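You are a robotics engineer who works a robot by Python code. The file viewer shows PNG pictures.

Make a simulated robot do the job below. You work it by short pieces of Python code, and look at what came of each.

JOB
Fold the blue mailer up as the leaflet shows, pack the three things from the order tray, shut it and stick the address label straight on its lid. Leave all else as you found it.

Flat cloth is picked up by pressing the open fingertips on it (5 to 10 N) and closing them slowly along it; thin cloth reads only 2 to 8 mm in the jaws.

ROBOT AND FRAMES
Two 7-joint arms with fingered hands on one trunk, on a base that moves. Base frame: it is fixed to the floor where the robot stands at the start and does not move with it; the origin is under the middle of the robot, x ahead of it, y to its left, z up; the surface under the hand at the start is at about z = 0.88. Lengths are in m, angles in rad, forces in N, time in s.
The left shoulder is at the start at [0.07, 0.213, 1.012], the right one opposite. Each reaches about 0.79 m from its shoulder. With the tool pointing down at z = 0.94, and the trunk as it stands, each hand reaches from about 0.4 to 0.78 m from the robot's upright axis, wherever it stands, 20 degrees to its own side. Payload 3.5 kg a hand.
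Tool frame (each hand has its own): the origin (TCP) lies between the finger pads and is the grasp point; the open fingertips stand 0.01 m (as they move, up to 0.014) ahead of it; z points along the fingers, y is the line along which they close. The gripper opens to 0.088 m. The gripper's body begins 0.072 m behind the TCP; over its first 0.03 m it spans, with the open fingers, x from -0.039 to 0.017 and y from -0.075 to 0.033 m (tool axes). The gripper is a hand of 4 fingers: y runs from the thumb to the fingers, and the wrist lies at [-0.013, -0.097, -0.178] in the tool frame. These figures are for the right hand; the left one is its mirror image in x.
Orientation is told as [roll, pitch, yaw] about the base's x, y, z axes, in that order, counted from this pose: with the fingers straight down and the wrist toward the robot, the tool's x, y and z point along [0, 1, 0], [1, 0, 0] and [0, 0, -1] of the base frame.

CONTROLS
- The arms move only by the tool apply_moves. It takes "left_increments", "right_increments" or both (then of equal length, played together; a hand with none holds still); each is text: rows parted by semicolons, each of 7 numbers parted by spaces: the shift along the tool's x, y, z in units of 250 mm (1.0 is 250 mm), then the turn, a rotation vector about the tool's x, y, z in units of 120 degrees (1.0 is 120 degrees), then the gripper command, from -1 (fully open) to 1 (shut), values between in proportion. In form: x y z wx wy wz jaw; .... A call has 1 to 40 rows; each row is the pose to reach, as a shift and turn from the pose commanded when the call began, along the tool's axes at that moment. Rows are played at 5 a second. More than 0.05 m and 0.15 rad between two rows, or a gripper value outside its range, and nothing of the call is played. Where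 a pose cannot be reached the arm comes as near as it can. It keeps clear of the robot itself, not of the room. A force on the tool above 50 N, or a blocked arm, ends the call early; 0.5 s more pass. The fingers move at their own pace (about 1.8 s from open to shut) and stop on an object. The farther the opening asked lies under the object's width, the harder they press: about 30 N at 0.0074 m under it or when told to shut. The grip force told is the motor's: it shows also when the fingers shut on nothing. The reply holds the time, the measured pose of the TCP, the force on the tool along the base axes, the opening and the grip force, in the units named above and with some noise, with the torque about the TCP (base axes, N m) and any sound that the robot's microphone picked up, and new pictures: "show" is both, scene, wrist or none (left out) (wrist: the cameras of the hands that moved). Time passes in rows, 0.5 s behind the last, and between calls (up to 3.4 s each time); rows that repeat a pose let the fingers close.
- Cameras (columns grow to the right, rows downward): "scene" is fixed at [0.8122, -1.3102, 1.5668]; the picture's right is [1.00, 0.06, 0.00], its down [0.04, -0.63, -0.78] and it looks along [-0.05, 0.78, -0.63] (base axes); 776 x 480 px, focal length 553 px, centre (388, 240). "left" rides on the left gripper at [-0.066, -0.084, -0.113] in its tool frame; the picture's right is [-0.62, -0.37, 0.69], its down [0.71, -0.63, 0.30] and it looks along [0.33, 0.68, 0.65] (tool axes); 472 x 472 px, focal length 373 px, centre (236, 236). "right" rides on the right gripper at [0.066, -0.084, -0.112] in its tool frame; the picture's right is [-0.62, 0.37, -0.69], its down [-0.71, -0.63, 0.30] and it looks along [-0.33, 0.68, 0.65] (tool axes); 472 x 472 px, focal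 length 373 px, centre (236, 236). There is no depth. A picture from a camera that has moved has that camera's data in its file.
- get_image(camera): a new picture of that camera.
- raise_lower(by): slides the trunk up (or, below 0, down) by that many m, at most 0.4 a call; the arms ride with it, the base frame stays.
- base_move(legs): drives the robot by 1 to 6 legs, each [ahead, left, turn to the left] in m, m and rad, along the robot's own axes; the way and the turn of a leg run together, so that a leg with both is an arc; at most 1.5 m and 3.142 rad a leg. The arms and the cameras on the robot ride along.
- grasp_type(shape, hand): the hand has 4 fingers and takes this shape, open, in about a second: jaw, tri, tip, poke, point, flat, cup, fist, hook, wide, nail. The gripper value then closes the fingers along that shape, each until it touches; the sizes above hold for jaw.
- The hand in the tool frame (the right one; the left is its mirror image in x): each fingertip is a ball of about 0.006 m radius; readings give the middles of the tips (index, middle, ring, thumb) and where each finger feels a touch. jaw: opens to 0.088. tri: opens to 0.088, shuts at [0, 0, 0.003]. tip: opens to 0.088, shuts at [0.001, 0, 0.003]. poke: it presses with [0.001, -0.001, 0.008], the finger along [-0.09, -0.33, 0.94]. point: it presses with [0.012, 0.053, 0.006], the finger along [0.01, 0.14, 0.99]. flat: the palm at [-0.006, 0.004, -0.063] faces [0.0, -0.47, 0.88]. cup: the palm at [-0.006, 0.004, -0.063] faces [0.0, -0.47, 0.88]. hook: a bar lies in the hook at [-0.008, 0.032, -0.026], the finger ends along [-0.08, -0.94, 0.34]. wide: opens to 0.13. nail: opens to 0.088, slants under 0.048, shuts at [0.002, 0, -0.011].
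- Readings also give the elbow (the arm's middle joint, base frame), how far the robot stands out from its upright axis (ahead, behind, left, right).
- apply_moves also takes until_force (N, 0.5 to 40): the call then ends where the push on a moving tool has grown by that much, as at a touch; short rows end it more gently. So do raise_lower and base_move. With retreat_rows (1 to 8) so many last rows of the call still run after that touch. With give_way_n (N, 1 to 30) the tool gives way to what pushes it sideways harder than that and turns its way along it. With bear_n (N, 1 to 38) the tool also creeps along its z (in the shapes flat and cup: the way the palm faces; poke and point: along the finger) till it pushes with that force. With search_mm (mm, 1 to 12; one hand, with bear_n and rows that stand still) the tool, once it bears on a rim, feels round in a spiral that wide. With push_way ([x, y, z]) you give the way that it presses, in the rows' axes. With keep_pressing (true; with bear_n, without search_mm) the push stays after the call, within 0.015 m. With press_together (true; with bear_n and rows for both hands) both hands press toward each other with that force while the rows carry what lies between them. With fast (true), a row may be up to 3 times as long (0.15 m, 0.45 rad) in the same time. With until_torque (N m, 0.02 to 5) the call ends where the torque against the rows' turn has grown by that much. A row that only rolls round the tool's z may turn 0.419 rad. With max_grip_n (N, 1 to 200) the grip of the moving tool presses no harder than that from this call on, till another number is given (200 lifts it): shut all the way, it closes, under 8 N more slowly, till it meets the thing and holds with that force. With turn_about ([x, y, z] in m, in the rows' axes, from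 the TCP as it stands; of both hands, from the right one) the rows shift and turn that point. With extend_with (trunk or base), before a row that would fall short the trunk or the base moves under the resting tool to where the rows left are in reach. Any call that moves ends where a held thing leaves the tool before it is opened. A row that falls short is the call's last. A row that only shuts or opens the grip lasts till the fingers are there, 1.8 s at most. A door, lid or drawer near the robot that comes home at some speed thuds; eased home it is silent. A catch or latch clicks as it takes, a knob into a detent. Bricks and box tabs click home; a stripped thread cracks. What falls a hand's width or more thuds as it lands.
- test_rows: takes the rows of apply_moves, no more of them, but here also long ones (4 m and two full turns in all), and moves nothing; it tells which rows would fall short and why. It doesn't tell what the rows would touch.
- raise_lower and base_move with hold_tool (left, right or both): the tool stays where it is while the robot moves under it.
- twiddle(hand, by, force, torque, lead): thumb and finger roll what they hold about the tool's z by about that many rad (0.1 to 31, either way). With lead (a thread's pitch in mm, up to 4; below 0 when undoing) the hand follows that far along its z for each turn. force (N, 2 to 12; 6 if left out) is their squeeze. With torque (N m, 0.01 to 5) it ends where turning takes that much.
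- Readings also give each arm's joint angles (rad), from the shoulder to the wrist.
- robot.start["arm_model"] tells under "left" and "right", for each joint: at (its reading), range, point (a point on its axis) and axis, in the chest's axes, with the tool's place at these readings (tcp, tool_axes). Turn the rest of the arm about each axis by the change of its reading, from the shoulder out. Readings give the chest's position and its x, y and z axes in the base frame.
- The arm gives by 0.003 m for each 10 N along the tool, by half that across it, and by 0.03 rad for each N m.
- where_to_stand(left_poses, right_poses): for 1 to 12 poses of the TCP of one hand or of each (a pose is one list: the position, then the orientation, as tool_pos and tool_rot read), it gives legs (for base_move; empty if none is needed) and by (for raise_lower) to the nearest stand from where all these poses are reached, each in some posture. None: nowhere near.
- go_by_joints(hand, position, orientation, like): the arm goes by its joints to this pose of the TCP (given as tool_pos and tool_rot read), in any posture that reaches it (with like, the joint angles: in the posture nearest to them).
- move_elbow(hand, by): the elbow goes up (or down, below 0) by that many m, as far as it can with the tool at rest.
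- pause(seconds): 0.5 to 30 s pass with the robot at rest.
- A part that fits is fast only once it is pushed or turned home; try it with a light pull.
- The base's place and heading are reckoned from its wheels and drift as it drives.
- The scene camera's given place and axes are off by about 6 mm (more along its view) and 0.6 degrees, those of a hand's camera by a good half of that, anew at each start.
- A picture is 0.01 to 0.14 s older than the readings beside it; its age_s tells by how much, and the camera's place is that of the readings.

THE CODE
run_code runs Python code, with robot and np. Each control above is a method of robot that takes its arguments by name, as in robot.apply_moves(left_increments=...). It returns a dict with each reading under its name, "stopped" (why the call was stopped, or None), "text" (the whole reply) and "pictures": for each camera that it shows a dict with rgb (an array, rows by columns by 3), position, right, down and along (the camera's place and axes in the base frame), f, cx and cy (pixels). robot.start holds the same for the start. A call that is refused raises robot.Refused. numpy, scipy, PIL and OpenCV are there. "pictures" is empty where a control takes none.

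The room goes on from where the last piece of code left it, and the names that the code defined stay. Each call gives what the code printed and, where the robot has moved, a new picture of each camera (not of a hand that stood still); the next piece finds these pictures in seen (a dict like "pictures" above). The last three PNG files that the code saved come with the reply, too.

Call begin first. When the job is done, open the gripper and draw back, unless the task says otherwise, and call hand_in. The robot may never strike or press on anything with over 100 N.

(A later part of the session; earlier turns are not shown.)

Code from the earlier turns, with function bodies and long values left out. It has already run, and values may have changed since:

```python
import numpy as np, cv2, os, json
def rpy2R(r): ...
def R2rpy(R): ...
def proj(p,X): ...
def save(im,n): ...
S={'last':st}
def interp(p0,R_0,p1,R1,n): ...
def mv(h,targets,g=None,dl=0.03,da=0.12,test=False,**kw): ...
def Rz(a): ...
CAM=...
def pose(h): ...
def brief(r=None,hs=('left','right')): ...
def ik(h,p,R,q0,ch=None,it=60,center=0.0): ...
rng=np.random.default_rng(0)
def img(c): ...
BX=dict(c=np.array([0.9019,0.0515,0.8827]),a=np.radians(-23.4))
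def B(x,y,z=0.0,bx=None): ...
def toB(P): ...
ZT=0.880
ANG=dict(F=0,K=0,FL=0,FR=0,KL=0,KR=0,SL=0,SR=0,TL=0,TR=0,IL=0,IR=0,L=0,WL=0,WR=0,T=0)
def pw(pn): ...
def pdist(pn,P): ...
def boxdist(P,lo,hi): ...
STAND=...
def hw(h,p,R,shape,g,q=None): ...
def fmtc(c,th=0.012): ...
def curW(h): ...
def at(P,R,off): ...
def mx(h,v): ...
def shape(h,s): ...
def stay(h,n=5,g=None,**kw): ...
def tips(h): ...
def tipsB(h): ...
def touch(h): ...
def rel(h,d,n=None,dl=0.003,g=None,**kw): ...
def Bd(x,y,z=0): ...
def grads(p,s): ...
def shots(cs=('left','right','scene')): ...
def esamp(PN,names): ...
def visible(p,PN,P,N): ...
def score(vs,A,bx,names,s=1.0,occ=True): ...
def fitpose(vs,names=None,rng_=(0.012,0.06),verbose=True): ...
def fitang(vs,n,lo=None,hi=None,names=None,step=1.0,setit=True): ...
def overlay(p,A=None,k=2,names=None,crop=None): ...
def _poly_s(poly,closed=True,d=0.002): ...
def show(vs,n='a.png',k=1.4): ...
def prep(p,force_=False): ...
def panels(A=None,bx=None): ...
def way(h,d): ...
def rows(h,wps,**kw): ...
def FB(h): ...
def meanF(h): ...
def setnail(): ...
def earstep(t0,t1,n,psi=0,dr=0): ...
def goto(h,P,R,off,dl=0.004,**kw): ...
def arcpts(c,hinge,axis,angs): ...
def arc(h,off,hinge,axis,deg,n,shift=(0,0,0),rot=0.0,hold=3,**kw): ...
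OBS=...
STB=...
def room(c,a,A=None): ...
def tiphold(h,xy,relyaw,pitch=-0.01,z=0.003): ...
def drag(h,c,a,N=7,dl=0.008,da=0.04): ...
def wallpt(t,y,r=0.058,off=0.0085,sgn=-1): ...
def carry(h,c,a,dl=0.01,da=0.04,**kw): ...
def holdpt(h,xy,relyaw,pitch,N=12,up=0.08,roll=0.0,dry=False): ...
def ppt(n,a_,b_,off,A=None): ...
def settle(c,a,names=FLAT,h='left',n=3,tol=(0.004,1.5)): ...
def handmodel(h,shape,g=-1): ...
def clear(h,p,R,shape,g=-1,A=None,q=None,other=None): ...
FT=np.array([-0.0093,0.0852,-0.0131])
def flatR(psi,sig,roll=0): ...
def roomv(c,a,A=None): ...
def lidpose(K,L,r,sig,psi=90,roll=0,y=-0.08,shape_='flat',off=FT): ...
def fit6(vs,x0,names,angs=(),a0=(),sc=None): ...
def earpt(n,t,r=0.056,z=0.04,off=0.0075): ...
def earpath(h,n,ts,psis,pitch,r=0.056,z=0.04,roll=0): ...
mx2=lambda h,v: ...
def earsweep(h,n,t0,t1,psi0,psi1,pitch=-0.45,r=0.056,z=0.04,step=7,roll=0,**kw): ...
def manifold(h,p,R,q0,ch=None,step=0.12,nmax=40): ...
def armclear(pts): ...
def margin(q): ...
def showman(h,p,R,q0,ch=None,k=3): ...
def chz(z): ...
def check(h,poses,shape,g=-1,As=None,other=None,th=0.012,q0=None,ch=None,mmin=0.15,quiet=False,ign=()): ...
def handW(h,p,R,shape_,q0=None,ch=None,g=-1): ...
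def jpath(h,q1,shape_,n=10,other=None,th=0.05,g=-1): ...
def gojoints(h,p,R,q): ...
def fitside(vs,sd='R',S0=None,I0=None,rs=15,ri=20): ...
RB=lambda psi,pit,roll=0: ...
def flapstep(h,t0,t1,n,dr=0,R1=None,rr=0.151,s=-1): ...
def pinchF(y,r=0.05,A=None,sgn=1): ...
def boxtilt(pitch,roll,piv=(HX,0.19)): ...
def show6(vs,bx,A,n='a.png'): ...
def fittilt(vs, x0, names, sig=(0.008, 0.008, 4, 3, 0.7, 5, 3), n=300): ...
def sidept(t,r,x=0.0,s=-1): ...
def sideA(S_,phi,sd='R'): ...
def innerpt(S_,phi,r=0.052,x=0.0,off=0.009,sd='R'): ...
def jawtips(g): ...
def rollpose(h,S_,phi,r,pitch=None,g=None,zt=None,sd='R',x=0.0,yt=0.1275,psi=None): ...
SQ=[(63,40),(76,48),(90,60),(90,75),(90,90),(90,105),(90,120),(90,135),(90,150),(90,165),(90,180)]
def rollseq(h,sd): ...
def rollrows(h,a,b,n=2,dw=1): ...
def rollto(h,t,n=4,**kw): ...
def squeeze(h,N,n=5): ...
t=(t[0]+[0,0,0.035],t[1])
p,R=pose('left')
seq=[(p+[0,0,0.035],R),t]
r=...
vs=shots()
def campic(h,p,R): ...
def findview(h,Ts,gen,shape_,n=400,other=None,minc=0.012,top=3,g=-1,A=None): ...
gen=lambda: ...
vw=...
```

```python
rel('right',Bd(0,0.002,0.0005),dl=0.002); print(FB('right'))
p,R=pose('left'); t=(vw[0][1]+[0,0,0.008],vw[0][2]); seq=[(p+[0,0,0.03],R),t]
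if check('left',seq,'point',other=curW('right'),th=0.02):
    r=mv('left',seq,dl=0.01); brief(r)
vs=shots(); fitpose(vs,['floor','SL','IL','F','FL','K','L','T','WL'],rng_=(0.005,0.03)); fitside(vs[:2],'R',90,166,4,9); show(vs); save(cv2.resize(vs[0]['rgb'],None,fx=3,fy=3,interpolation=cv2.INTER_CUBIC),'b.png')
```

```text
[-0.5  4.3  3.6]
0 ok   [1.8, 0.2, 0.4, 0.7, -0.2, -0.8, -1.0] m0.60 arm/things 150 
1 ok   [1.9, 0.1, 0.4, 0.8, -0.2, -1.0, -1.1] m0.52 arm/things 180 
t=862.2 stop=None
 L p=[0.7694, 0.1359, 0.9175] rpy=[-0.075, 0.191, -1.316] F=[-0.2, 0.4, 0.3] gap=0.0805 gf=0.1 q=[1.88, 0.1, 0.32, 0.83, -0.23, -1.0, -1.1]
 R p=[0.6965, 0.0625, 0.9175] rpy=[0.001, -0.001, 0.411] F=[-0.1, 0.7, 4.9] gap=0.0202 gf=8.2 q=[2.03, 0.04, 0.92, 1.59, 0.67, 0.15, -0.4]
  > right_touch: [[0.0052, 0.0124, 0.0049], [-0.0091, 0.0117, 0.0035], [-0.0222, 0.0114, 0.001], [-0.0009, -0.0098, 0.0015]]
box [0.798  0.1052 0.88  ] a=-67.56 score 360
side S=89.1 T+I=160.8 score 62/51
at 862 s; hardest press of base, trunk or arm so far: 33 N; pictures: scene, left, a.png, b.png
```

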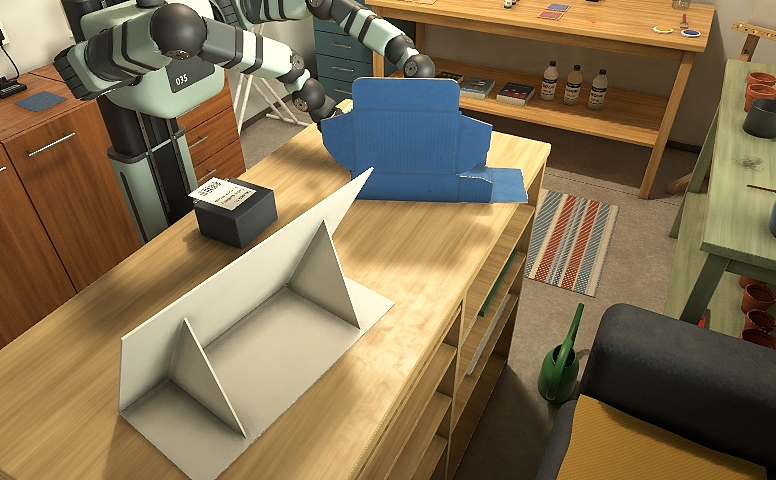

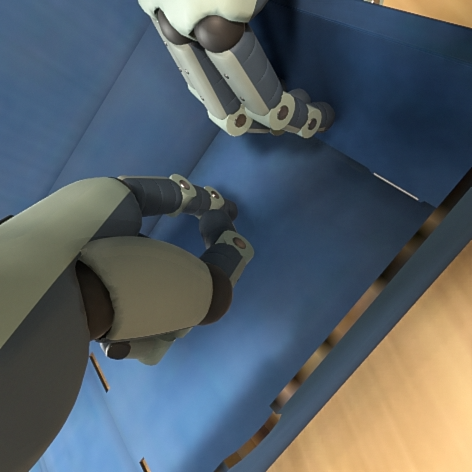

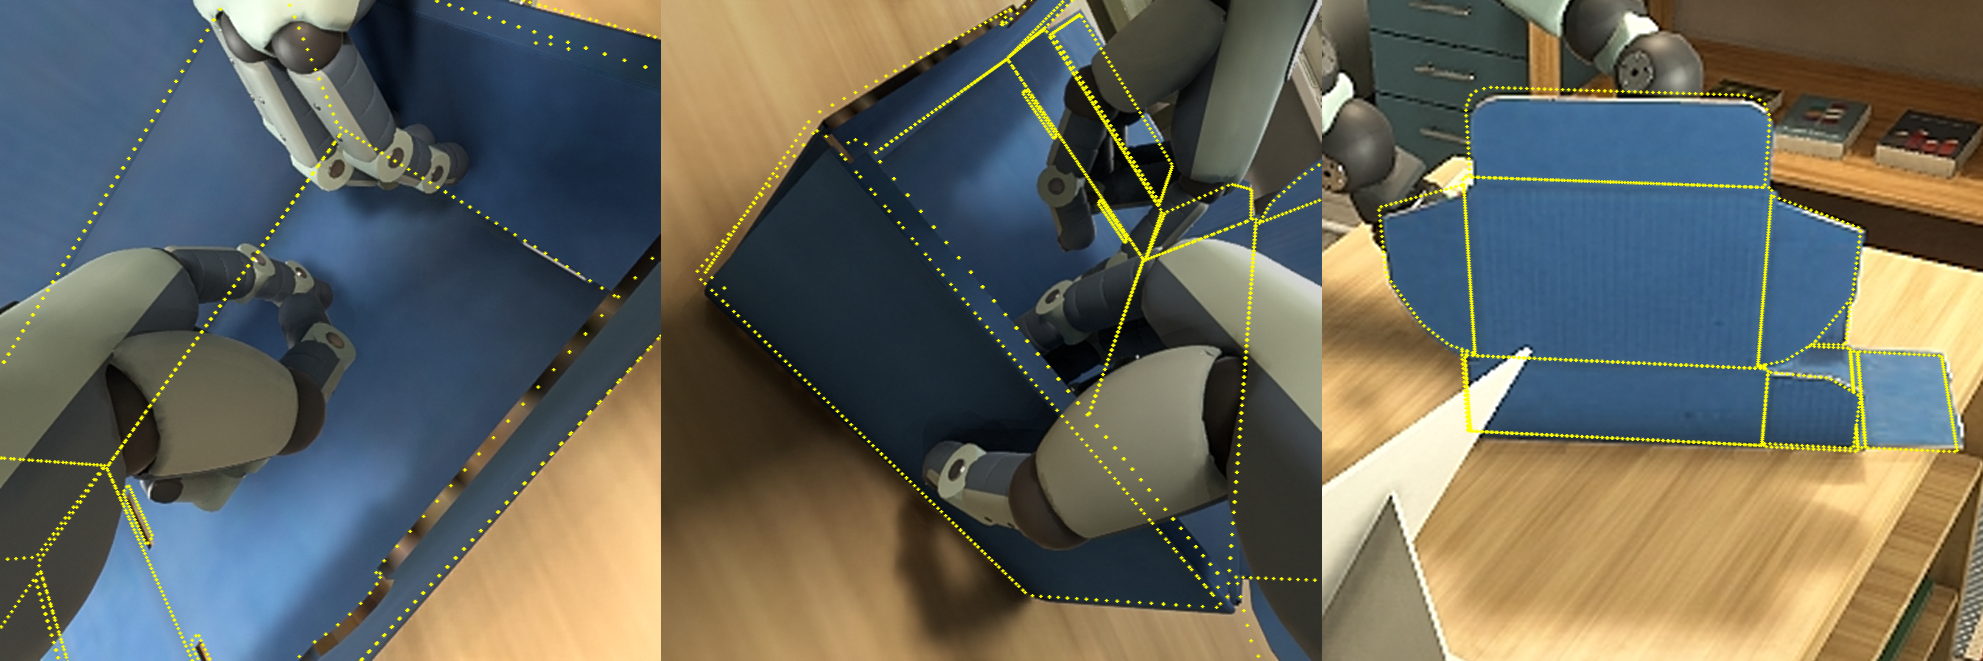

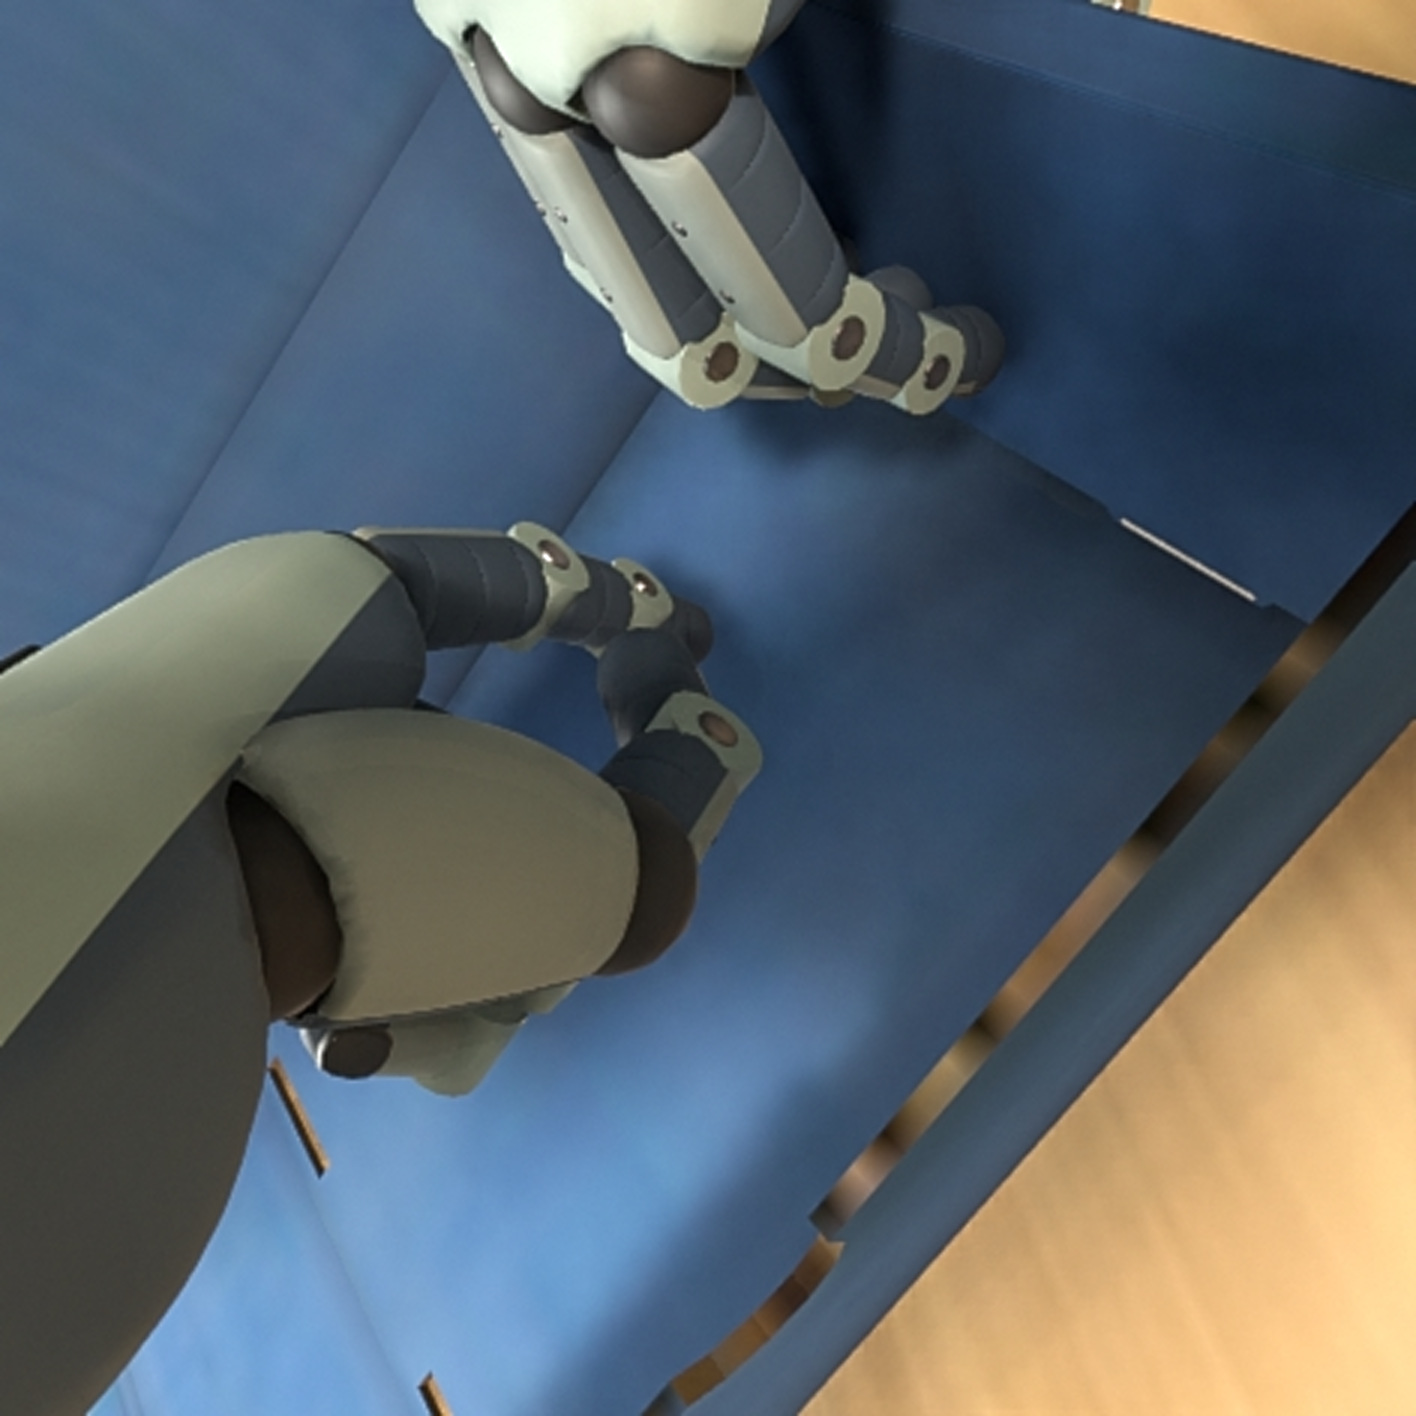

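```python
r=stay('right',3,0.25,max_grip_n=3); print(r['right_finger_gap'],FB('right'),tipsB('right')[[1,3]])
p,R=pose('right'); print(toB(p))
r=mv('right',[(B(0,-0.1075,0.0185),RB(90,0))],dl=0.003); r=stay('right',3); print(r['stopped'],r['right_finger_gap'],meanF('right'),tipsB('right')[[1,3]])
for N in (8,20,200):
    r=squeeze('right',N,4)
    if 'click' in r['text'] or r['right_finger_gap']<0.013: break
vs=shots(); fitside(vs[:2],'R',90,168,4,12); show(vs)
```

```text
0.0331 [0.6 1.  1. ] [[ 0.0095 -0.0894  0.035 ]
 [ 0.0024 -0.1353  0.0355]]
[ 0.00179364 -0.11207809  0.0385    ]
None 0.034 [ 0.2 -1.3  2.4] [[ 0.0103 -0.0871  0.0135]
 [ 0.0011 -0.1329  0.0136]]
8 gap 0.0282 gf 8.6 f [-0.0889  0.0131] th [-0.1267  0.0143] F [-0.   0.1 -0.4] right_touch: [[0.0049, 0.0149, 0.0035], [-0.0084, 0.0149, 0.0032], [-0.023, 0.014, 0.001], [0.0003, -0.0144, 0.002]]
20 gap 0.0172 gf 19.8 f [-0.0958  0.0153] th [-0.119   0.0153] F [-0.2 -0.2  0.6] right_touch: [[0.0065, 0.0098, 0.0035], [-0.0095, 0.0098, 0.0029], [-0.0232, 0.0094, 0.0004], [0.0002, -0.0073, 0.001]]
200 gap 0.0085 gf 30.1 f [-0.099   0.0151] th [-0.1148  0.0148] F [-0.5  1.  -0.6] right_touch: [[0.0047, 0.0068, 0.0032], [-0.0098, 0.0059, 0.003], [-0.0229, 0.0063, -0.0005], [-0.0001, -0.0029, 0.0011]]
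   > heard: click, click
side S=92.9 T+I=171.3 score 27/19
at 871 s; hardest press of base, trunk or arm so far: 33 N; pictures: scene, right, a.png
```

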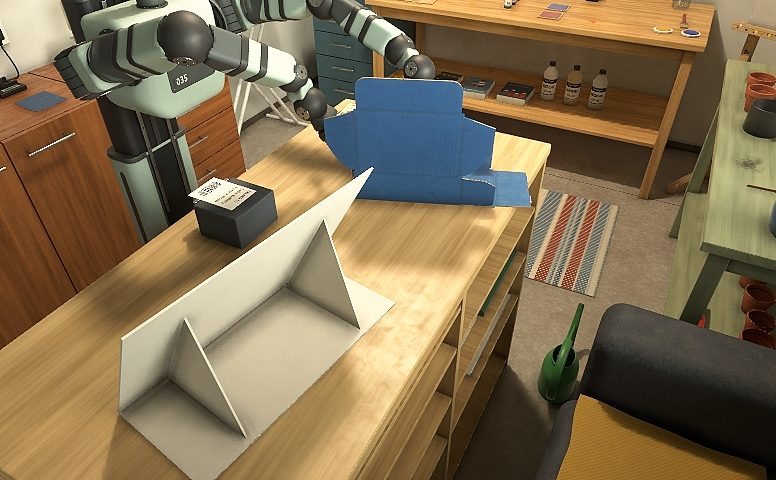

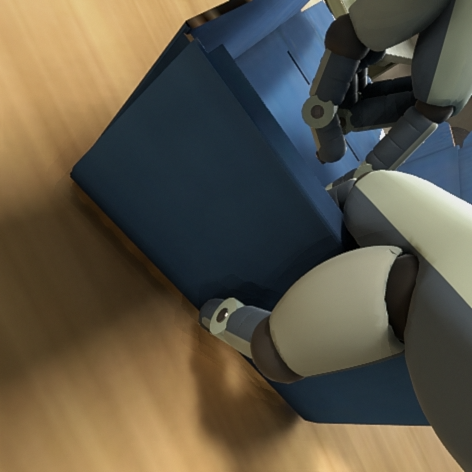

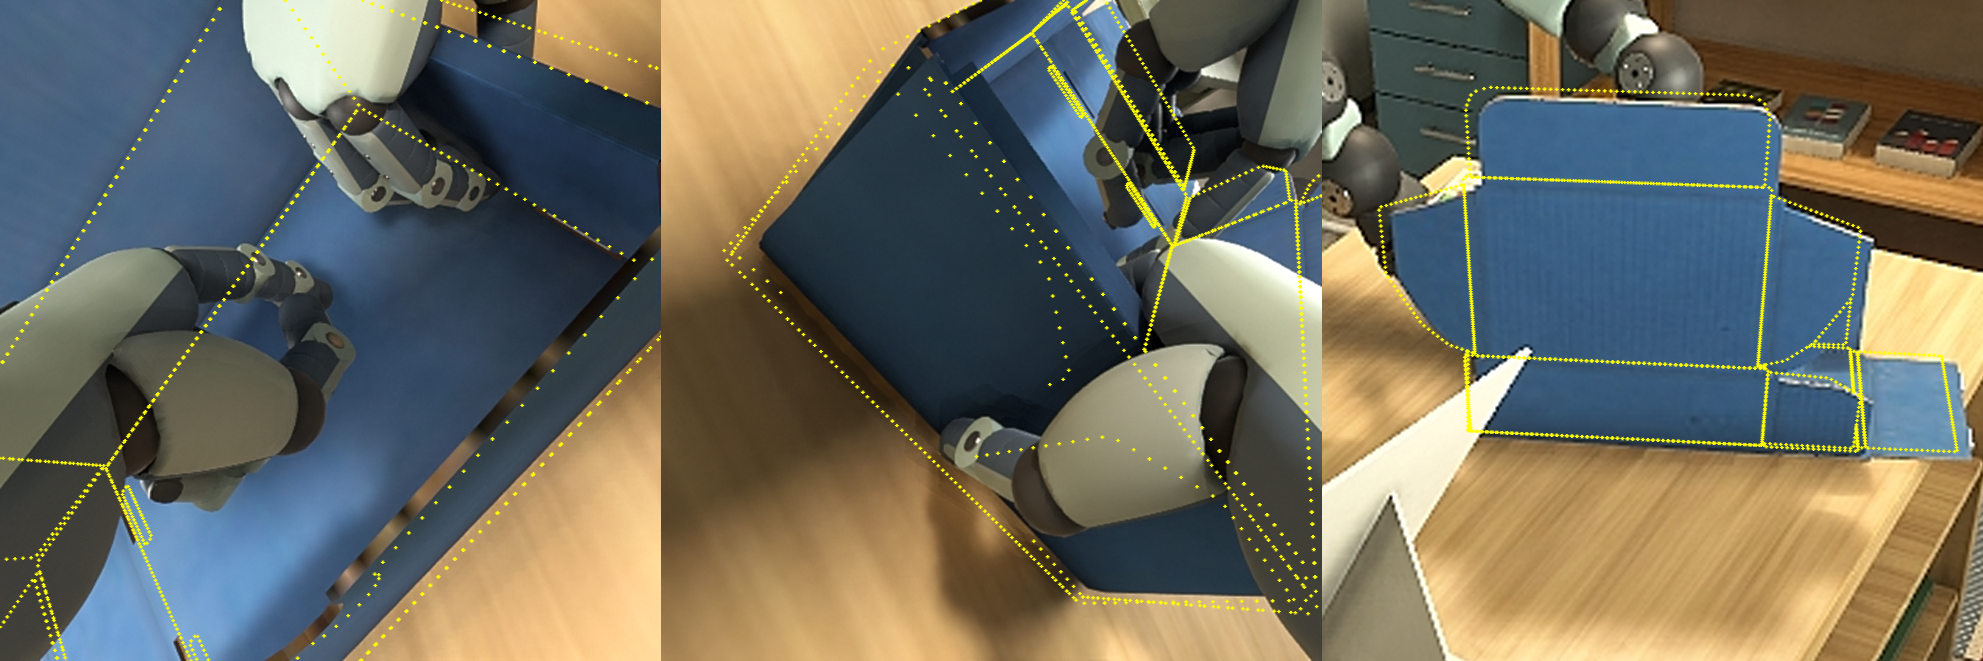

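```python
ANG.update(sideA(90,180)); ANG.update(K=85.5,F=86,KR=90,FR=90)
fitpose(vs,['floor','SL','IL','F','FL','K','L','T','WL','SR'],rng_=(0.008,0.04))
FTL=mx2('left',FT)
def leftpaths():
    out={}
    ts=[-14,0,30,60,90,115,139]
    out['KL']=(earpath('left','KL',ts,[-95,-95,-90,-88,-85,-80,-76],-0.42,z=0.03),'point',[dict(KL=max(t,0)) for t in ts])
    out['FL']=(earpath('left','FL',ts,[-95,-95,-95,-95,-95,-92,-90],-0.28,z=0.027),'point',[dict(KL=92,FL=max(t,0)) for t in ts])
    E=dict(KL=92,FL=92)
    out['flat']=([at(B(-0.035,y,0.012),RB(-105,-0.1),FTL) for y in (0.287,0.24)]+[at(sidept(t,0.1,-0.03,1),RB(-100,-0.12),FTL) for t in (35,60,80)],'flat',[E,E]+[{**E,'SL':t+8} for t in (35,60,80)])
    out['roll']=(rollseq('left','L'),'jaw',[{**E,**sideA(*s,sd='L')} for s in SQ])
    return out
def evalplace(c,a,verbose=False):
    b0=dict(BX); BX.update(c=np.array([c[0],c[1],ZT]),a=np.radians(a))
    try:
        print('== c',c,'a',a,room(c,a))
        hp=holdpt('right',(0.018,-0.03),-0.2,0.05,dry=True); qR=[2.0,0.3,0.6,1.4,0.2,-0.3,0.0]
        q,e,pts=ik('right',*hp,qR,it=60,center=0.1); cl=clear('right',*hp,'point',-1,None,q); print(' hold e%.3f m%.2f'%(e,margin(q)),np.round(q,1).tolist(),fmtc({k:v for k,v in cl.items() if k[1] not in('floor','table')},0.015))
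        W=hw('right',*hp,'point',-1,q)
        for n,(P,sh,As) in leftpaths().items():
            q=np.array([1.9,0.5,0.3,1.5,-0.3,-0.3,-1.0]); mm=9; cm={}; am=9
            for t,A in zip(P,As):
                q,e,pts=ik('left',t[0],t[1],q,it=40,center=0.1); mm=min(mm,margin(q) if e<1e-3 else -e); am=min(am,armclear(pts)[0])
                for k,v in clear('left',t[0],t[1],sh,t[2] if len(t)>2 else -1,A,q,W).items():
                    if k[1] in('tray','things','stand','disp','WL','L','T') or k[1].startswith('o.'): cm[k]=min(cm.get(k,9),v)
            print(' ',n,'m%.2f arm %.0f'%(mm,am*1000),np.round(q,1).tolist(),fmtc(cm,0.012))
    finally: BX.update(b0)
for c,a in (((0.73,-0.04),0),((0.75,-0.04),20),((0.79,-0.03),40),((0.82,0.0),55)): evalplace(c,a)
```

```text
box [0.8066 0.1048 0.88  ] a=-69.17 score 426
== c (0.73, -0.04) a 0 tray/IL 22  things/IL 40  disp/F 27  stand/WR 46
 hold e0.000 m0.51 [2.1, 0.1, 0.7, 1.8, 0.8, 0.2, 0.2] thumb/F:13
  KL m-0.07 arm 71 [1.6, 0.5, 0.9, 1.1, -0.2, -0.7, -1.5] 
  FL m0.74 arm 91 [1.8, 0.3, 0.4, 1.2, -0.6, -0.8, -1.4] 
  flat m0.45 arm 92 [2.0, 0.4, 0.3, 1.1, -0.6, -1.1, -1.4] mid/things:-7 mid/tray:-6 index/things:-5 index/tray:-2 thumb/things:2
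  roll m0.53 arm 57 [1.9, 0.2, 0.4, 1.1, -0.3, -0.8, -1.3] 
== c (0.75, -0.04) a 20 tray/IL 14  things/IL 32  disp/F 76  stand/SR 70
 hold e0.000 m0.61 [2.1, 0.2, 0.6, 1.7, 0.5, 0.1, -0.3] thumb/F:13
  KL m0.58 arm 61 [1.9, 0.5, 0.5, 1.5, -0.5, -0.1, -1.3] 
  FL m0.55 arm 91 [2.0, 0.4, 0.4, 1.6, -0.4, -0.2, -1.3] 
  flat m0.65 arm 92 [2.3, 0.4, 0.1, 1.7, -0.5, -0.6, -1.3] mid/tray:5 mid/things:6 thumb/things:6
  roll m0.63 arm 74 [2.0, 0.3, 0.6, 1.5, 0.1, -0.4, -1.3] 
== c (0.79, -0.03) a 40 tray/IL 30  things/IL 48  disp/F 123  stand/FR 66
 hold e0.000 m0.57 [2.0, 0.2, 0.5, 1.3, 0.2, -0.2, -0.7] thumb/F:13
  KL m0.67 arm 66 [1.9, 0.5, 0.5, 1.8, -0.2, 0.4, -1.1] 
  FL m0.31 arm 98 [2.0, 0.4, 0.6, 1.8, -0.1, 0.2, -1.2] 
  flat m0.33 arm 92 [2.4, 0.4, 0.3, 2.0, -0.2, -0.1, -1.1] 
  roll m0.47 arm 81 [2.0, 0.3, 0.8, 1.6, 0.4, -0.1, -1.1] 
== c (0.82, 0.0) a 55 tray/IL 38  things/IL 56  disp/F 153  stand/SR 114
 hold e0.000 m0.45 [1.8, 0.1, 0.4, 0.9, 0.0, -0.5, -0.8] thumb/F:13
  KL m0.49 arm 66 [1.9, 0.5, 0.6, 1.9, -0.0, 0.7, -0.9] 
  FL m0.26 arm 111 [2.0, 0.4, 0.7, 1.9, 0.1, 0.5, -1.0] 
  flat m0.07 arm 92 [2.4, 0.5, 0.5, 2.1, 0.1, 0.1, -0.9] 
  roll m0.33 arm 86 [2.0, 0.3, 0.9, 1.6, 0.5, 0.0, -0.9]
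at 871 s; hardest press of base, trunk or arm so far: 33 N; pictures: none, as the robot has not moved
```

```python
p,R=pose('left'); tL=(np.array([0.66,0.30,1.08]),rpy2R([0,0,-0.6]))
seq=[(p+[0,0,0.10],R)]+interp(p+[0,0,0.10],R,*tL,4)
if check('left',seq,'point',other=curW('right'),th=0.02,quiet=True):
    r=mv('left',[seq[0],tL],dl=0.02); brief(r,('left',))
def boxclear(c,a,A=None):
    PN=panels(A,dict(c=np.array([c[0],c[1],ZT]),a=np.radians(a))); P=np.vstack([pw(v) for v in PN.values()]) if False else esamp(PN,list(PN))[0][::3]
    return min([boxdist(P,lo,hi).min() for lo,hi in OBS.values()]+[np.minimum(pdist(STAND,P),pdist(STB,P)).min()])
def handrel(h):
    p,R=pose(h); return Rz(-BX['a'])@(p-BX['c']),Rz(-BX['a'])@R
def handat(c,a,hr): return np.array([c[0],c[1],ZT])+Rz(np.radians(a))@hr[0],Rz(np.radians(a))@hr[1]
def handobs(h,p,R,g=0.8):
    M=np.vstack(list(hw(h,p,R,'jaw',g).values())); P=M[:,:3]
    return min([(boxdist(P,lo,hi)-M[:,3]).min() for lo,hi in OBS.values()]+[(pdist(STAND,P)-M[:,3]).min()])
hr=handrel('right')
for a in (-60,-50,-40,-30,-20,-10,0,10):
    best=[]
    for cu in np.arange(0.70,0.83,0.02):
        for cv in np.arange(-0.08,0.09,0.02):
            d=min(boxclear((cu,cv),a-5),boxclear((cu,cv),a+5)); dh=handobs('right',*handat((cu,cv),a,hr))
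            best.append((min(d,dh),round(cu,2),round(cv,2),d,dh))
    best.sort(reverse=True); print(a,[(float(b[1]),float(b[2]),int(b[3]*1000),int(b[4]*1000)) for b in best[:5]])
```

```text
4 BAD  [2.8, 0.6, 0.1, 1.8, 0.2, -0.5, -1.0] m0.13 arm/table 285 
-60 [(0.82, 0.04, 99, 90), (0.82, 0.06, 83, 104), (0.8, 0.04, 87, 82), (0.82, 0.02, 103, 78), (0.78, 0.04, 75, 77)]
-50 [(0.82, 0.02, 90, 77), (0.82, 0.04, 76, 85), (0.82, 0.0, 90, 70), (0.8, 0.02, 75, 63), (0.82, -0.02, 73, 62)]
-40 [(0.82, 0.02, 59, 67), (0.82, 0.0, 71, 57), (0.8, 0.0, 59, 56), (0.82, -0.02, 56, 51), (0.8, -0.02, 65, 50)]
-30 [(0.82, -0.02, 41, 58), (0.82, 0.0, 40, 58), (0.8, -0.04, 34, 51), (0.78, -0.06, 31, 49), (0.8, -0.02, 31, 51)]
-20 [(0.76, -0.06, 22, 49), (0.78, -0.06, 17, 53), (0.82, -0.04, 16, 38), (0.76, -0.08, 13, 48), (0.8, -0.04, 13, 53)]
-10 [(0.76, -0.06, 19, 52), (0.82, -0.04, 16, 17), (0.8, -0.04, 13, 29), (0.78, -0.04, 13, 44), (0.76, -0.04, 13, 58)]
0 [(0.74, -0.06, 24, 46), (0.76, -0.06, 19, 31), (0.78, -0.04, 16, 23), (0.76, -0.04, 16, 37), (0.74, -0.04, 16, 53)]
10 [(0.74, -0.06, 24, 25), (0.72, -0.06, 23, 41), (0.72, -0.08, 20, 36), (0.76, -0.04, 14, 18), (0.74, -0.04, 14, 33)]
at 871 s; hardest press of base, trunk or arm so far: 33 N; pictures: none, as the robot has not moved
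```

```python
p,R=pose('left'); tL=(np.array([0.71,0.33,1.04]),rpy2R([0,0,-0.6]))
seq=[(p+[0,0,0.095],R)]+interp(p+[0,0,0.095],R,*tL,4)
assert check('left',seq,'point',other=curW('right'),th=0.02,quiet=True)
r=mv('left',[seq[0],tL],dl=0.02); brief(r,('left',))
NM=['floor','SL','IL','F','FL','K','L','T','WL','SR','KL','WR']
hr=handrel('right'); WP=[((0.82,0.04),-60),((0.82,0.01),-46),((0.805,-0.03),-33),((0.775,-0.06),-20),((0.755,-0.06),-7),((0.74,-0.06),5)]
assert check('right',[handat(c,a,hr)+(0.8,) for c,a in WP],'jaw',th=-1)
for c,a in WP[:3]: r=carry('right',c,a,dl=0.01,da=0.04)
brief(r,('right',)); vs=shots(); fitpose(vs,NM,rng_=(0.012,0.1)); print(room(BX['c'],np.degrees(BX['a']))); show(vs)
```

```text
t=875.1 stop=None
 L p=[0.7108, 0.3307, 1.0418] rpy=[0.002, 0.002, -0.603] F=[0.4, -0.5, 0.9] gap=0.0805 gf=0.0 q=[2.6, 0.55, 0.0, 1.6, -0.08, -0.55, -0.95]
  > right_touch: [[0.0033, 0.006, 0.0029], [-0.0086, 0.0063, 0.002], [-0.0224, 0.0043, -0.0011], [0.0, -0.0038, 0.0014]]
0 ok   [2.0, 0.3, 0.8, 1.6, 0.5, 0.1, -0.8] m0.69 arm/disp 101 
1 ok   [2.0, 0.4, 0.7, 1.5, 0.3, -0.2, -1.1] m0.83 arm/disp 94 
2 ok   [2.0, 0.5, 0.7, 1.4, 0.2, -0.5, -1.4] m0.91 arm/disp 106 
3 ok   [2.0, 0.5, 0.6, 1.3, 0.1, -0.7, -1.6] m0.94 arm/stand 100 
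4 ok   [1.9, 0.5, 0.5, 1.1, -0.0, -1.0, -1.7] m0.86 arm/stand 76 
5 ok   [1.8, 0.4, 0.5, 0.8, -0.2, -1.2, -1.7] m0.75 arm/stand 51 
t=880.7 stop=None
 R p=[0.7423, -0.1277, 0.8941] rpy=[0.003, 0.004, 1.02] F=[-0.2, 0.9, -0.2] gap=0.0074 gf=29.9 q=[1.99, 0.48, 0.59, 1.4, 0.13, -0.44, -1.34]
  > left_mean force: [0.04, 0.53, -0.23]
  > right_mean force: [0.01, 0.07, 0.35]
  > right_touch: [[0.0069, 0.006, 0.0029], [-0.0081, 0.0047, 0.0017], [-0.0221, 0.003, -0.0007], [0.0007, -0.0032, 0.0006]]
box [ 0.8114 -0.0371  0.88  ] a=-36.73 score 653
tray/IL 99  things/IL 123  disp/SR 85  stand/WR 49
at 881 s; hardest press of base, trunk or arm so far: 33 N; pictures: scene, right, left, a.png
```

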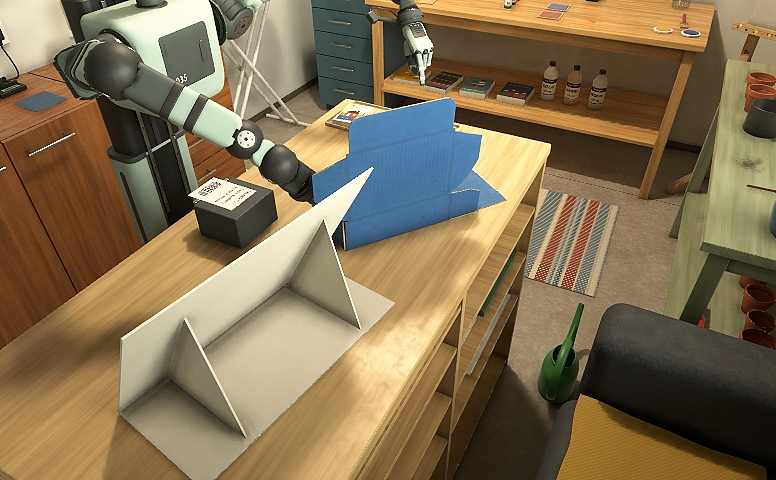

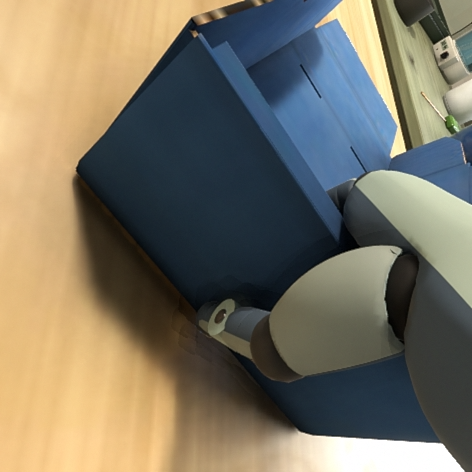

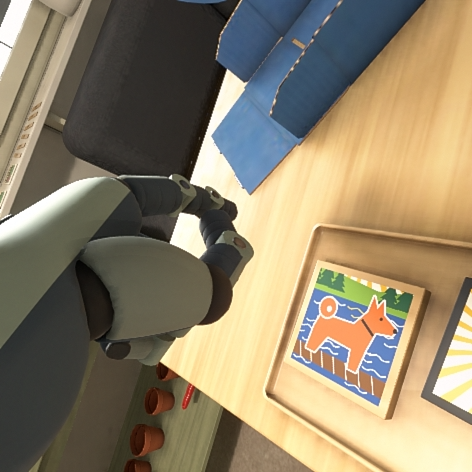

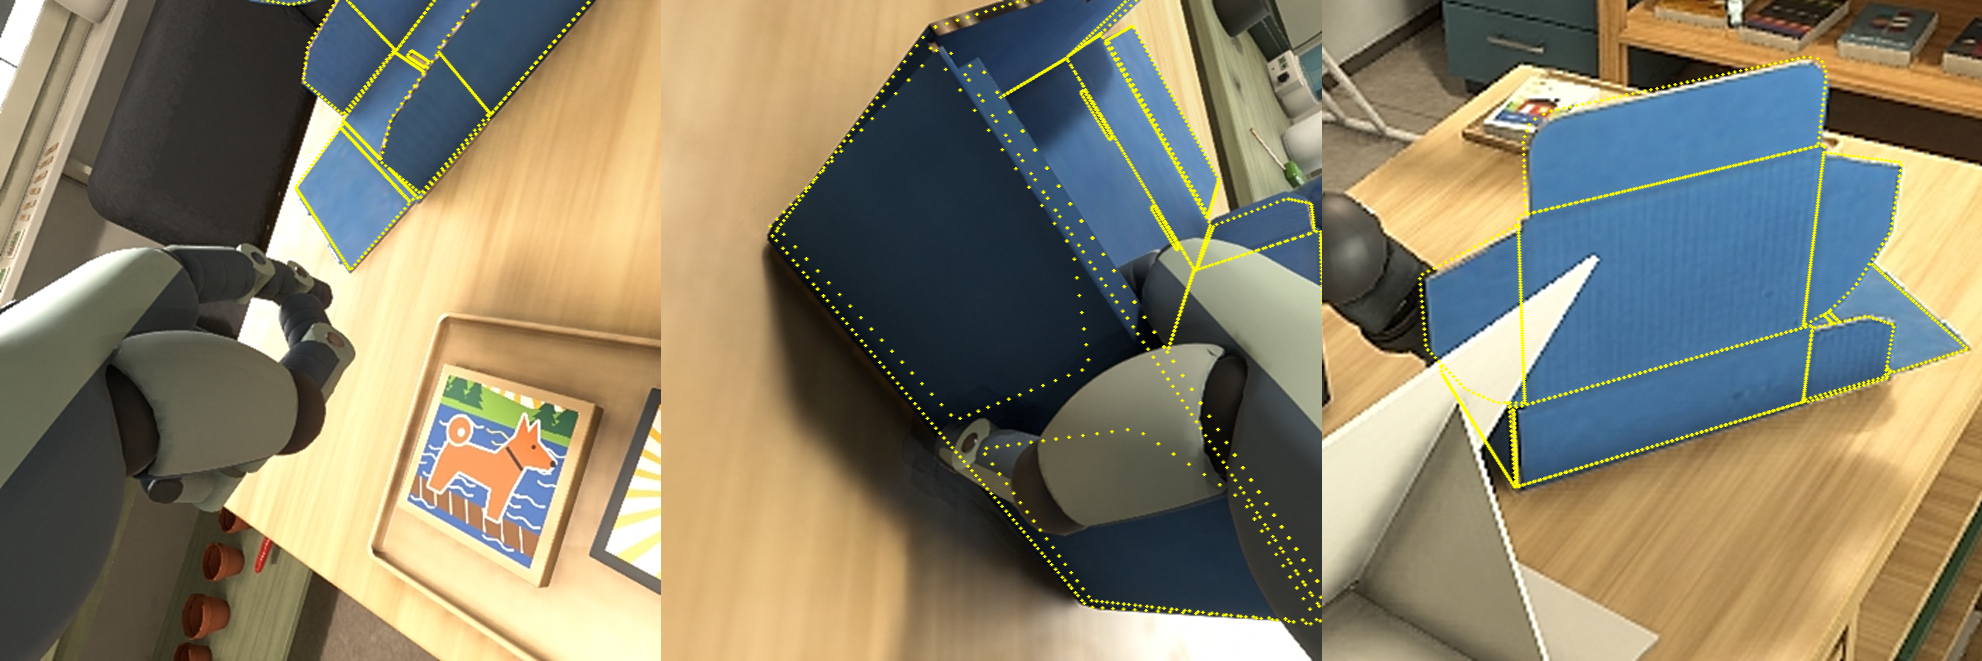

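```python
hr=handrel('right'); WP=[((0.778,-0.055),-22),((0.755,-0.055),-9),((0.735,-0.055),4)]
for c,a in WP: print(room(c,a))
assert check('right',[handat(c,a,hr)+(0.8,) for c,a in WP],'jaw',th=-1)
for c,a in WP[:2]: r=carry('right',c,a,dl=0.008,da=0.035)
vs=shots(); fitpose(vs,NM,rng_=(0.008,0.06)); print(room(BX['c'],np.degrees(BX['a'])))
r=carry('right',*WP[2],dl=0.008,da=0.035)
brief(r,('right',)); vs=shots(); fitpose(vs,NM,rng_=(0.008,0.06)); print(room(BX['c'],np.degrees(BX['a']))); show(vs)
```

```text
tray/IL 30  things/IL 52  disp/F 40  stand/WR 31
tray/IL 29  things/IL 47  disp/F 34  stand/WR 29
tray/IL 33  things/IL 51  disp/F 38  stand/WR 30
0 ok   [2.0, 0.5, 0.5, 1.3, 0.0, -0.7, -1.5] m0.90 arm/stand 99 
1 ok   [1.9, 0.4, 0.5, 1.1, -0.1, -0.9, -1.6] m0.84 arm/stand 77 
2 ok   [1.8, 0.4, 0.4, 0.8, -0.3, -1.2, -1.7] m0.76 arm/stand 54 
box [ 0.7603 -0.0602  0.88  ] a=-10.95 score 566
tray/IL 34  things/IL 52  disp/F 36  stand/WR 24
t=886.8 stop=None
 R p=[0.7385, -0.1637, 0.8971] rpy=[0.002, 0.006, 1.764] F=[0.3, 0.8, 0.5] gap=0.0069 gf=30.3 q=[1.81, 0.36, 0.48, 0.88, -0.14, -1.2, -1.79]
  > left_mean force: [0.2, -0.04, 0.27]
  > right_mean force: [-0.22, -0.32, 0.05]
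  > right_touch: [[0.0063, 0.0057, 0.0032], [-0.0072, 0.0045, 0.0013], [-0.0215, 0.0021, -0.0012], [-0.0002, -0.0042, 0.0026]]
box [ 0.7337 -0.0521  0.88  ] a=4.06 score 615
tray/IL 30  things/IL 48  disp/F 37  stand/WR 33
at 887 s; hardest press of base, trunk or arm so far: 33 N; pictures: scene, right, a.png
```

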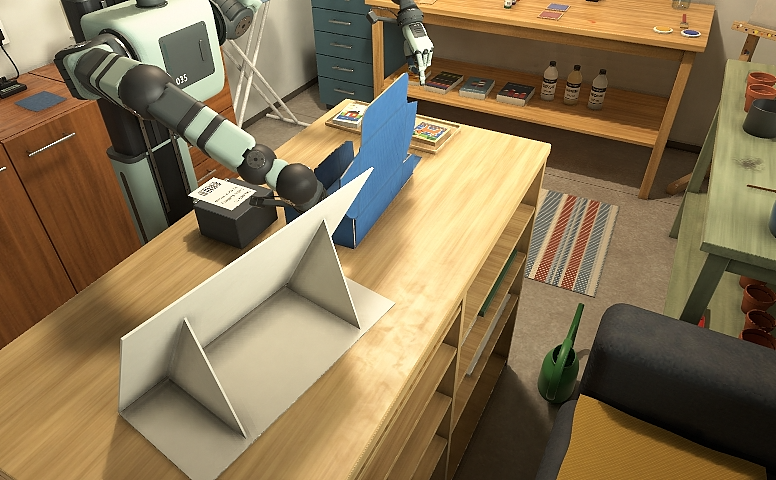

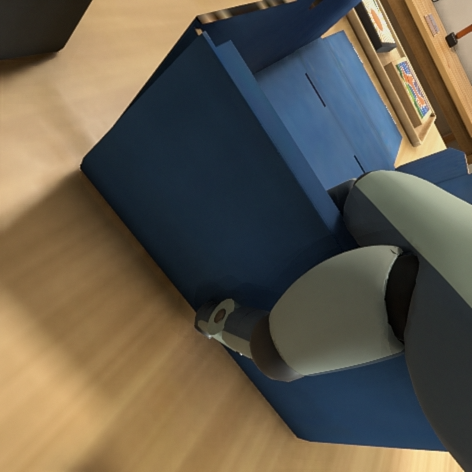

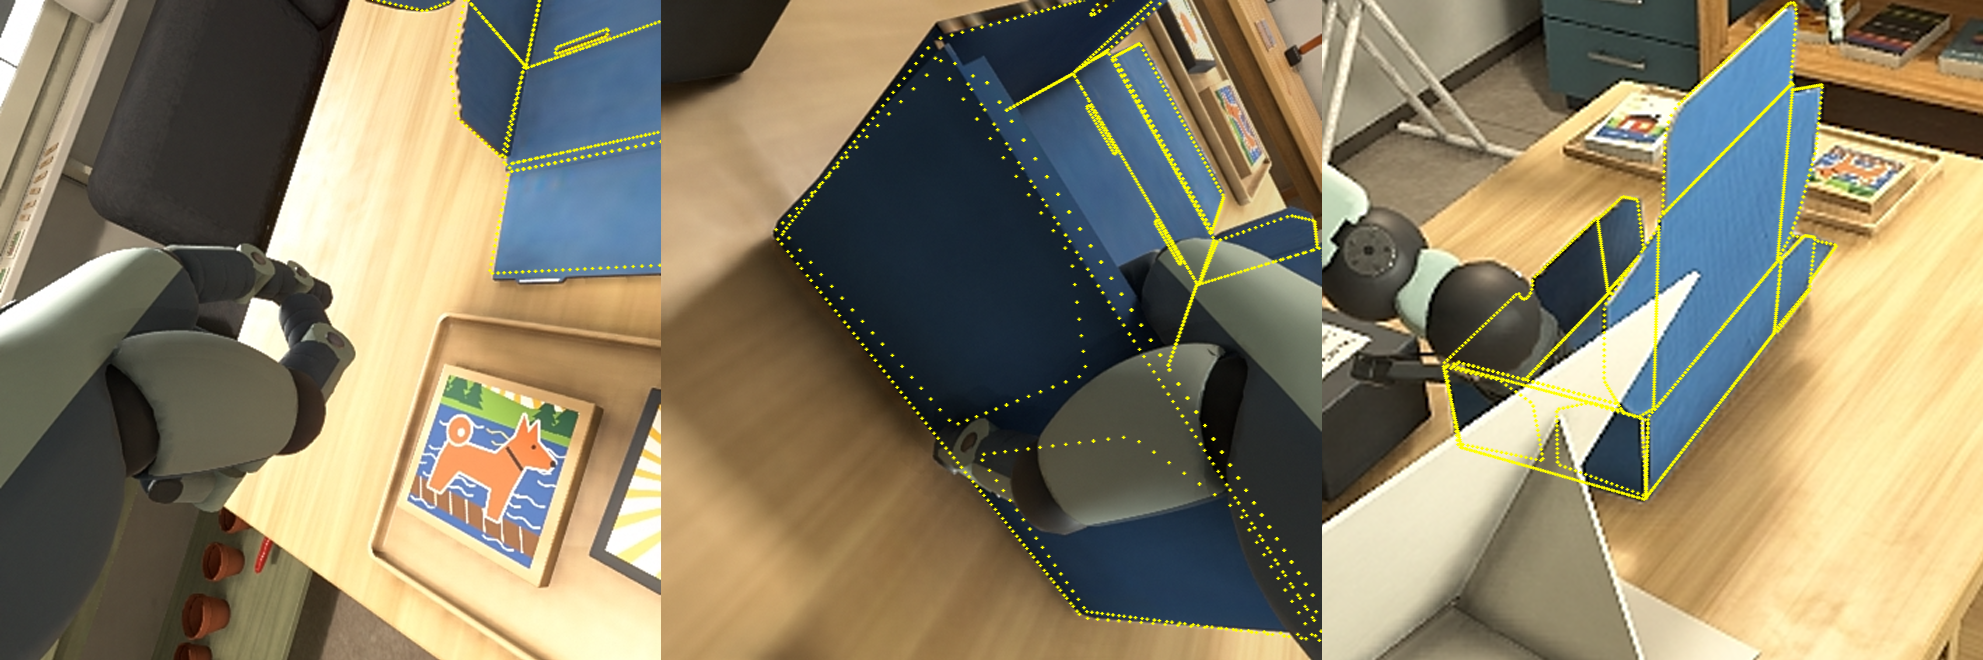

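```python
hr=handrel('right')
for c,a in (((0.72,-0.05),12),((0.71,-0.045),20),((0.70,-0.045),20),((0.70,-0.04),26)):
    print(c,a,'hand %.0f'%(handobs('right',*handat(c,a,hr))*1000),end=' '); check('right',[handat(c,a,hr)+(0.8,)],'jaw',th=-1)
evalplace((0.71,-0.045),18)
```

```text
(0.72, -0.05) 12 hand 44 0 ok   [1.7, 0.3, 0.5, 0.7, -0.3, -1.4, -1.8] m0.65 arm/stand 46 
(0.71, -0.045) 20 hand 32 0 ok   [1.6, 0.2, 0.5, 0.4, -0.2, -1.6, -1.9] m0.40 arm/stand 34 
(0.7, -0.045) 20 hand 40 0 ok   [1.7, 0.2, 0.5, 0.6, -0.3, -1.5, -1.8] m0.55 arm/stand 42 
(0.7, -0.04) 26 hand 29 0 BAD e0.002 [1.5, 0.1, 0.5, 0.2, 0.0, -1.7, -2.2] m0.16 arm/stand 34 
== c (0.71, -0.045) a 18 tray/IL 18  things/IL 36  disp/F 34  stand/WR 62
 hold e0.000 m0.65 [2.2, 0.2, 0.6, 1.9, 0.6, 0.2, -0.2] thumb/F:13
  KL m0.76 arm 66 [1.9, 0.5, 0.4, 1.7, -0.5, -0.0, -1.3] 
  FL m0.44 arm 91 [2.1, 0.4, 0.4, 1.8, -0.4, -0.2, -1.4] 
  flat m0.58 arm 92 [2.4, 0.4, 0.1, 1.8, -0.5, -0.5, -1.4] thumb/things:6 mid/tray:6 mid/things:6
  roll m0.62 arm 75 [2.1, 0.3, 0.6, 1.6, 0.1, -0.4, -1.3]
at 887 s; hardest press of base, trunk or arm so far: 33 N; pictures: none, as the robot has not moved
```

```python
r=carry('right',(0.72,-0.052),11,dl=0.008,da=0.035); r=carry('right',(0.708,-0.05),18,dl=0.008,da=0.035)
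r=stay('right',4,0.15); p,R=pose('right')
u1=(p+[0,0,0.085],R); u2=(np.array([0.66,-0.10,1.03]),rpy2R([0,0,0.9])); u3=(np.array([0.64,-0.10,1.03]),rpy2R([0,0,0.3]))
seq=[(p+[0,0,0.04],R),u1]+interp(*u1,*u2,4)+interp(*u2,*u3,3)
if check('right',[t+(0.15,) for t in seq],'jaw',th=0.02):
    r=mv('right',[u1],dl=0.01); r=mv('right',[u2,u3],dl=0.02,da=0.1); brief(r,('right',))
vs=shots(); fitpose(vs,NM,rng_=(0.008,0.06)); print(room(BX['c'],np.degrees(BX['a'])))
fitang(vs,'K',78,95,['K','KL','L','T','WL']); fitang(vs,'F',78,95,['F','FL']); fitang(vs,'KL',-12,12); fitang(vs,'FL',-12,12); show(vs)
```

```text
0 ok   [1.8, 0.3, 0.5, 0.6, -0.3, -1.5, -1.8] m0.51 arm/stand 58 thumb/SR:12 thumb/KR:15 thumb/FR:15 index/IR:16 thumb/TR:17 thumb/IR:18 mid/IR:18
1 ok   [1.8, 0.3, 0.5, 0.7, -0.3, -1.6, -1.7] m0.45 arm/stand 81 
2 ok   [2.1, 0.4, 0.4, 1.1, -0.3, -1.2, -1.5] m0.77 arm/stand 126 
3 ok   [2.3, 0.4, 0.3, 1.4, -0.2, -0.9, -1.4] m0.68 arm/stand 173 
4 ok   [2.4, 0.4, 0.4, 1.7, -0.1, -0.6, -1.2] m0.53 arm/disp 205 
5 ok   [2.5, 0.5, 0.5, 1.9, 0.2, -0.4, -1.0] m0.44 arm/disp 215 
6 ok   [2.5, 0.6, 0.7, 2.0, 0.5, -0.2, -0.9] m0.48 arm/disp 215 
7 ok   [2.4, 0.6, 0.9, 2.0, 0.7, -0.0, -0.7] m0.48 arm/disp 215 
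8 ok   [2.4, 0.6, 1.0, 2.1, 0.9, 0.1, -0.4] m0.43 arm/disp 215 
t=899.6 stop=None
 R p=[0.6395, -0.1006, 1.0289] rpy=[-0.0, -0.003, 0.308] F=[0.5, 0.1, -1.0] gap=0.0382 gf=0.1 q=[2.61, 0.44, 0.62, 2.11, 0.56, 0.0, -0.34]
box [ 0.7024 -0.0511  0.88  ] a=19.34 score 634
tray/IL 25  things/IL 43  disp/F 26  stand/WR 59
K=85.5 (279/234); F=88.0 (134/96); KL=0.8 (72/42); FL=0.0 (21/12);
at 900 s; hardest press of base, trunk or arm so far: 33 N; pictures: scene, right, a.png
```

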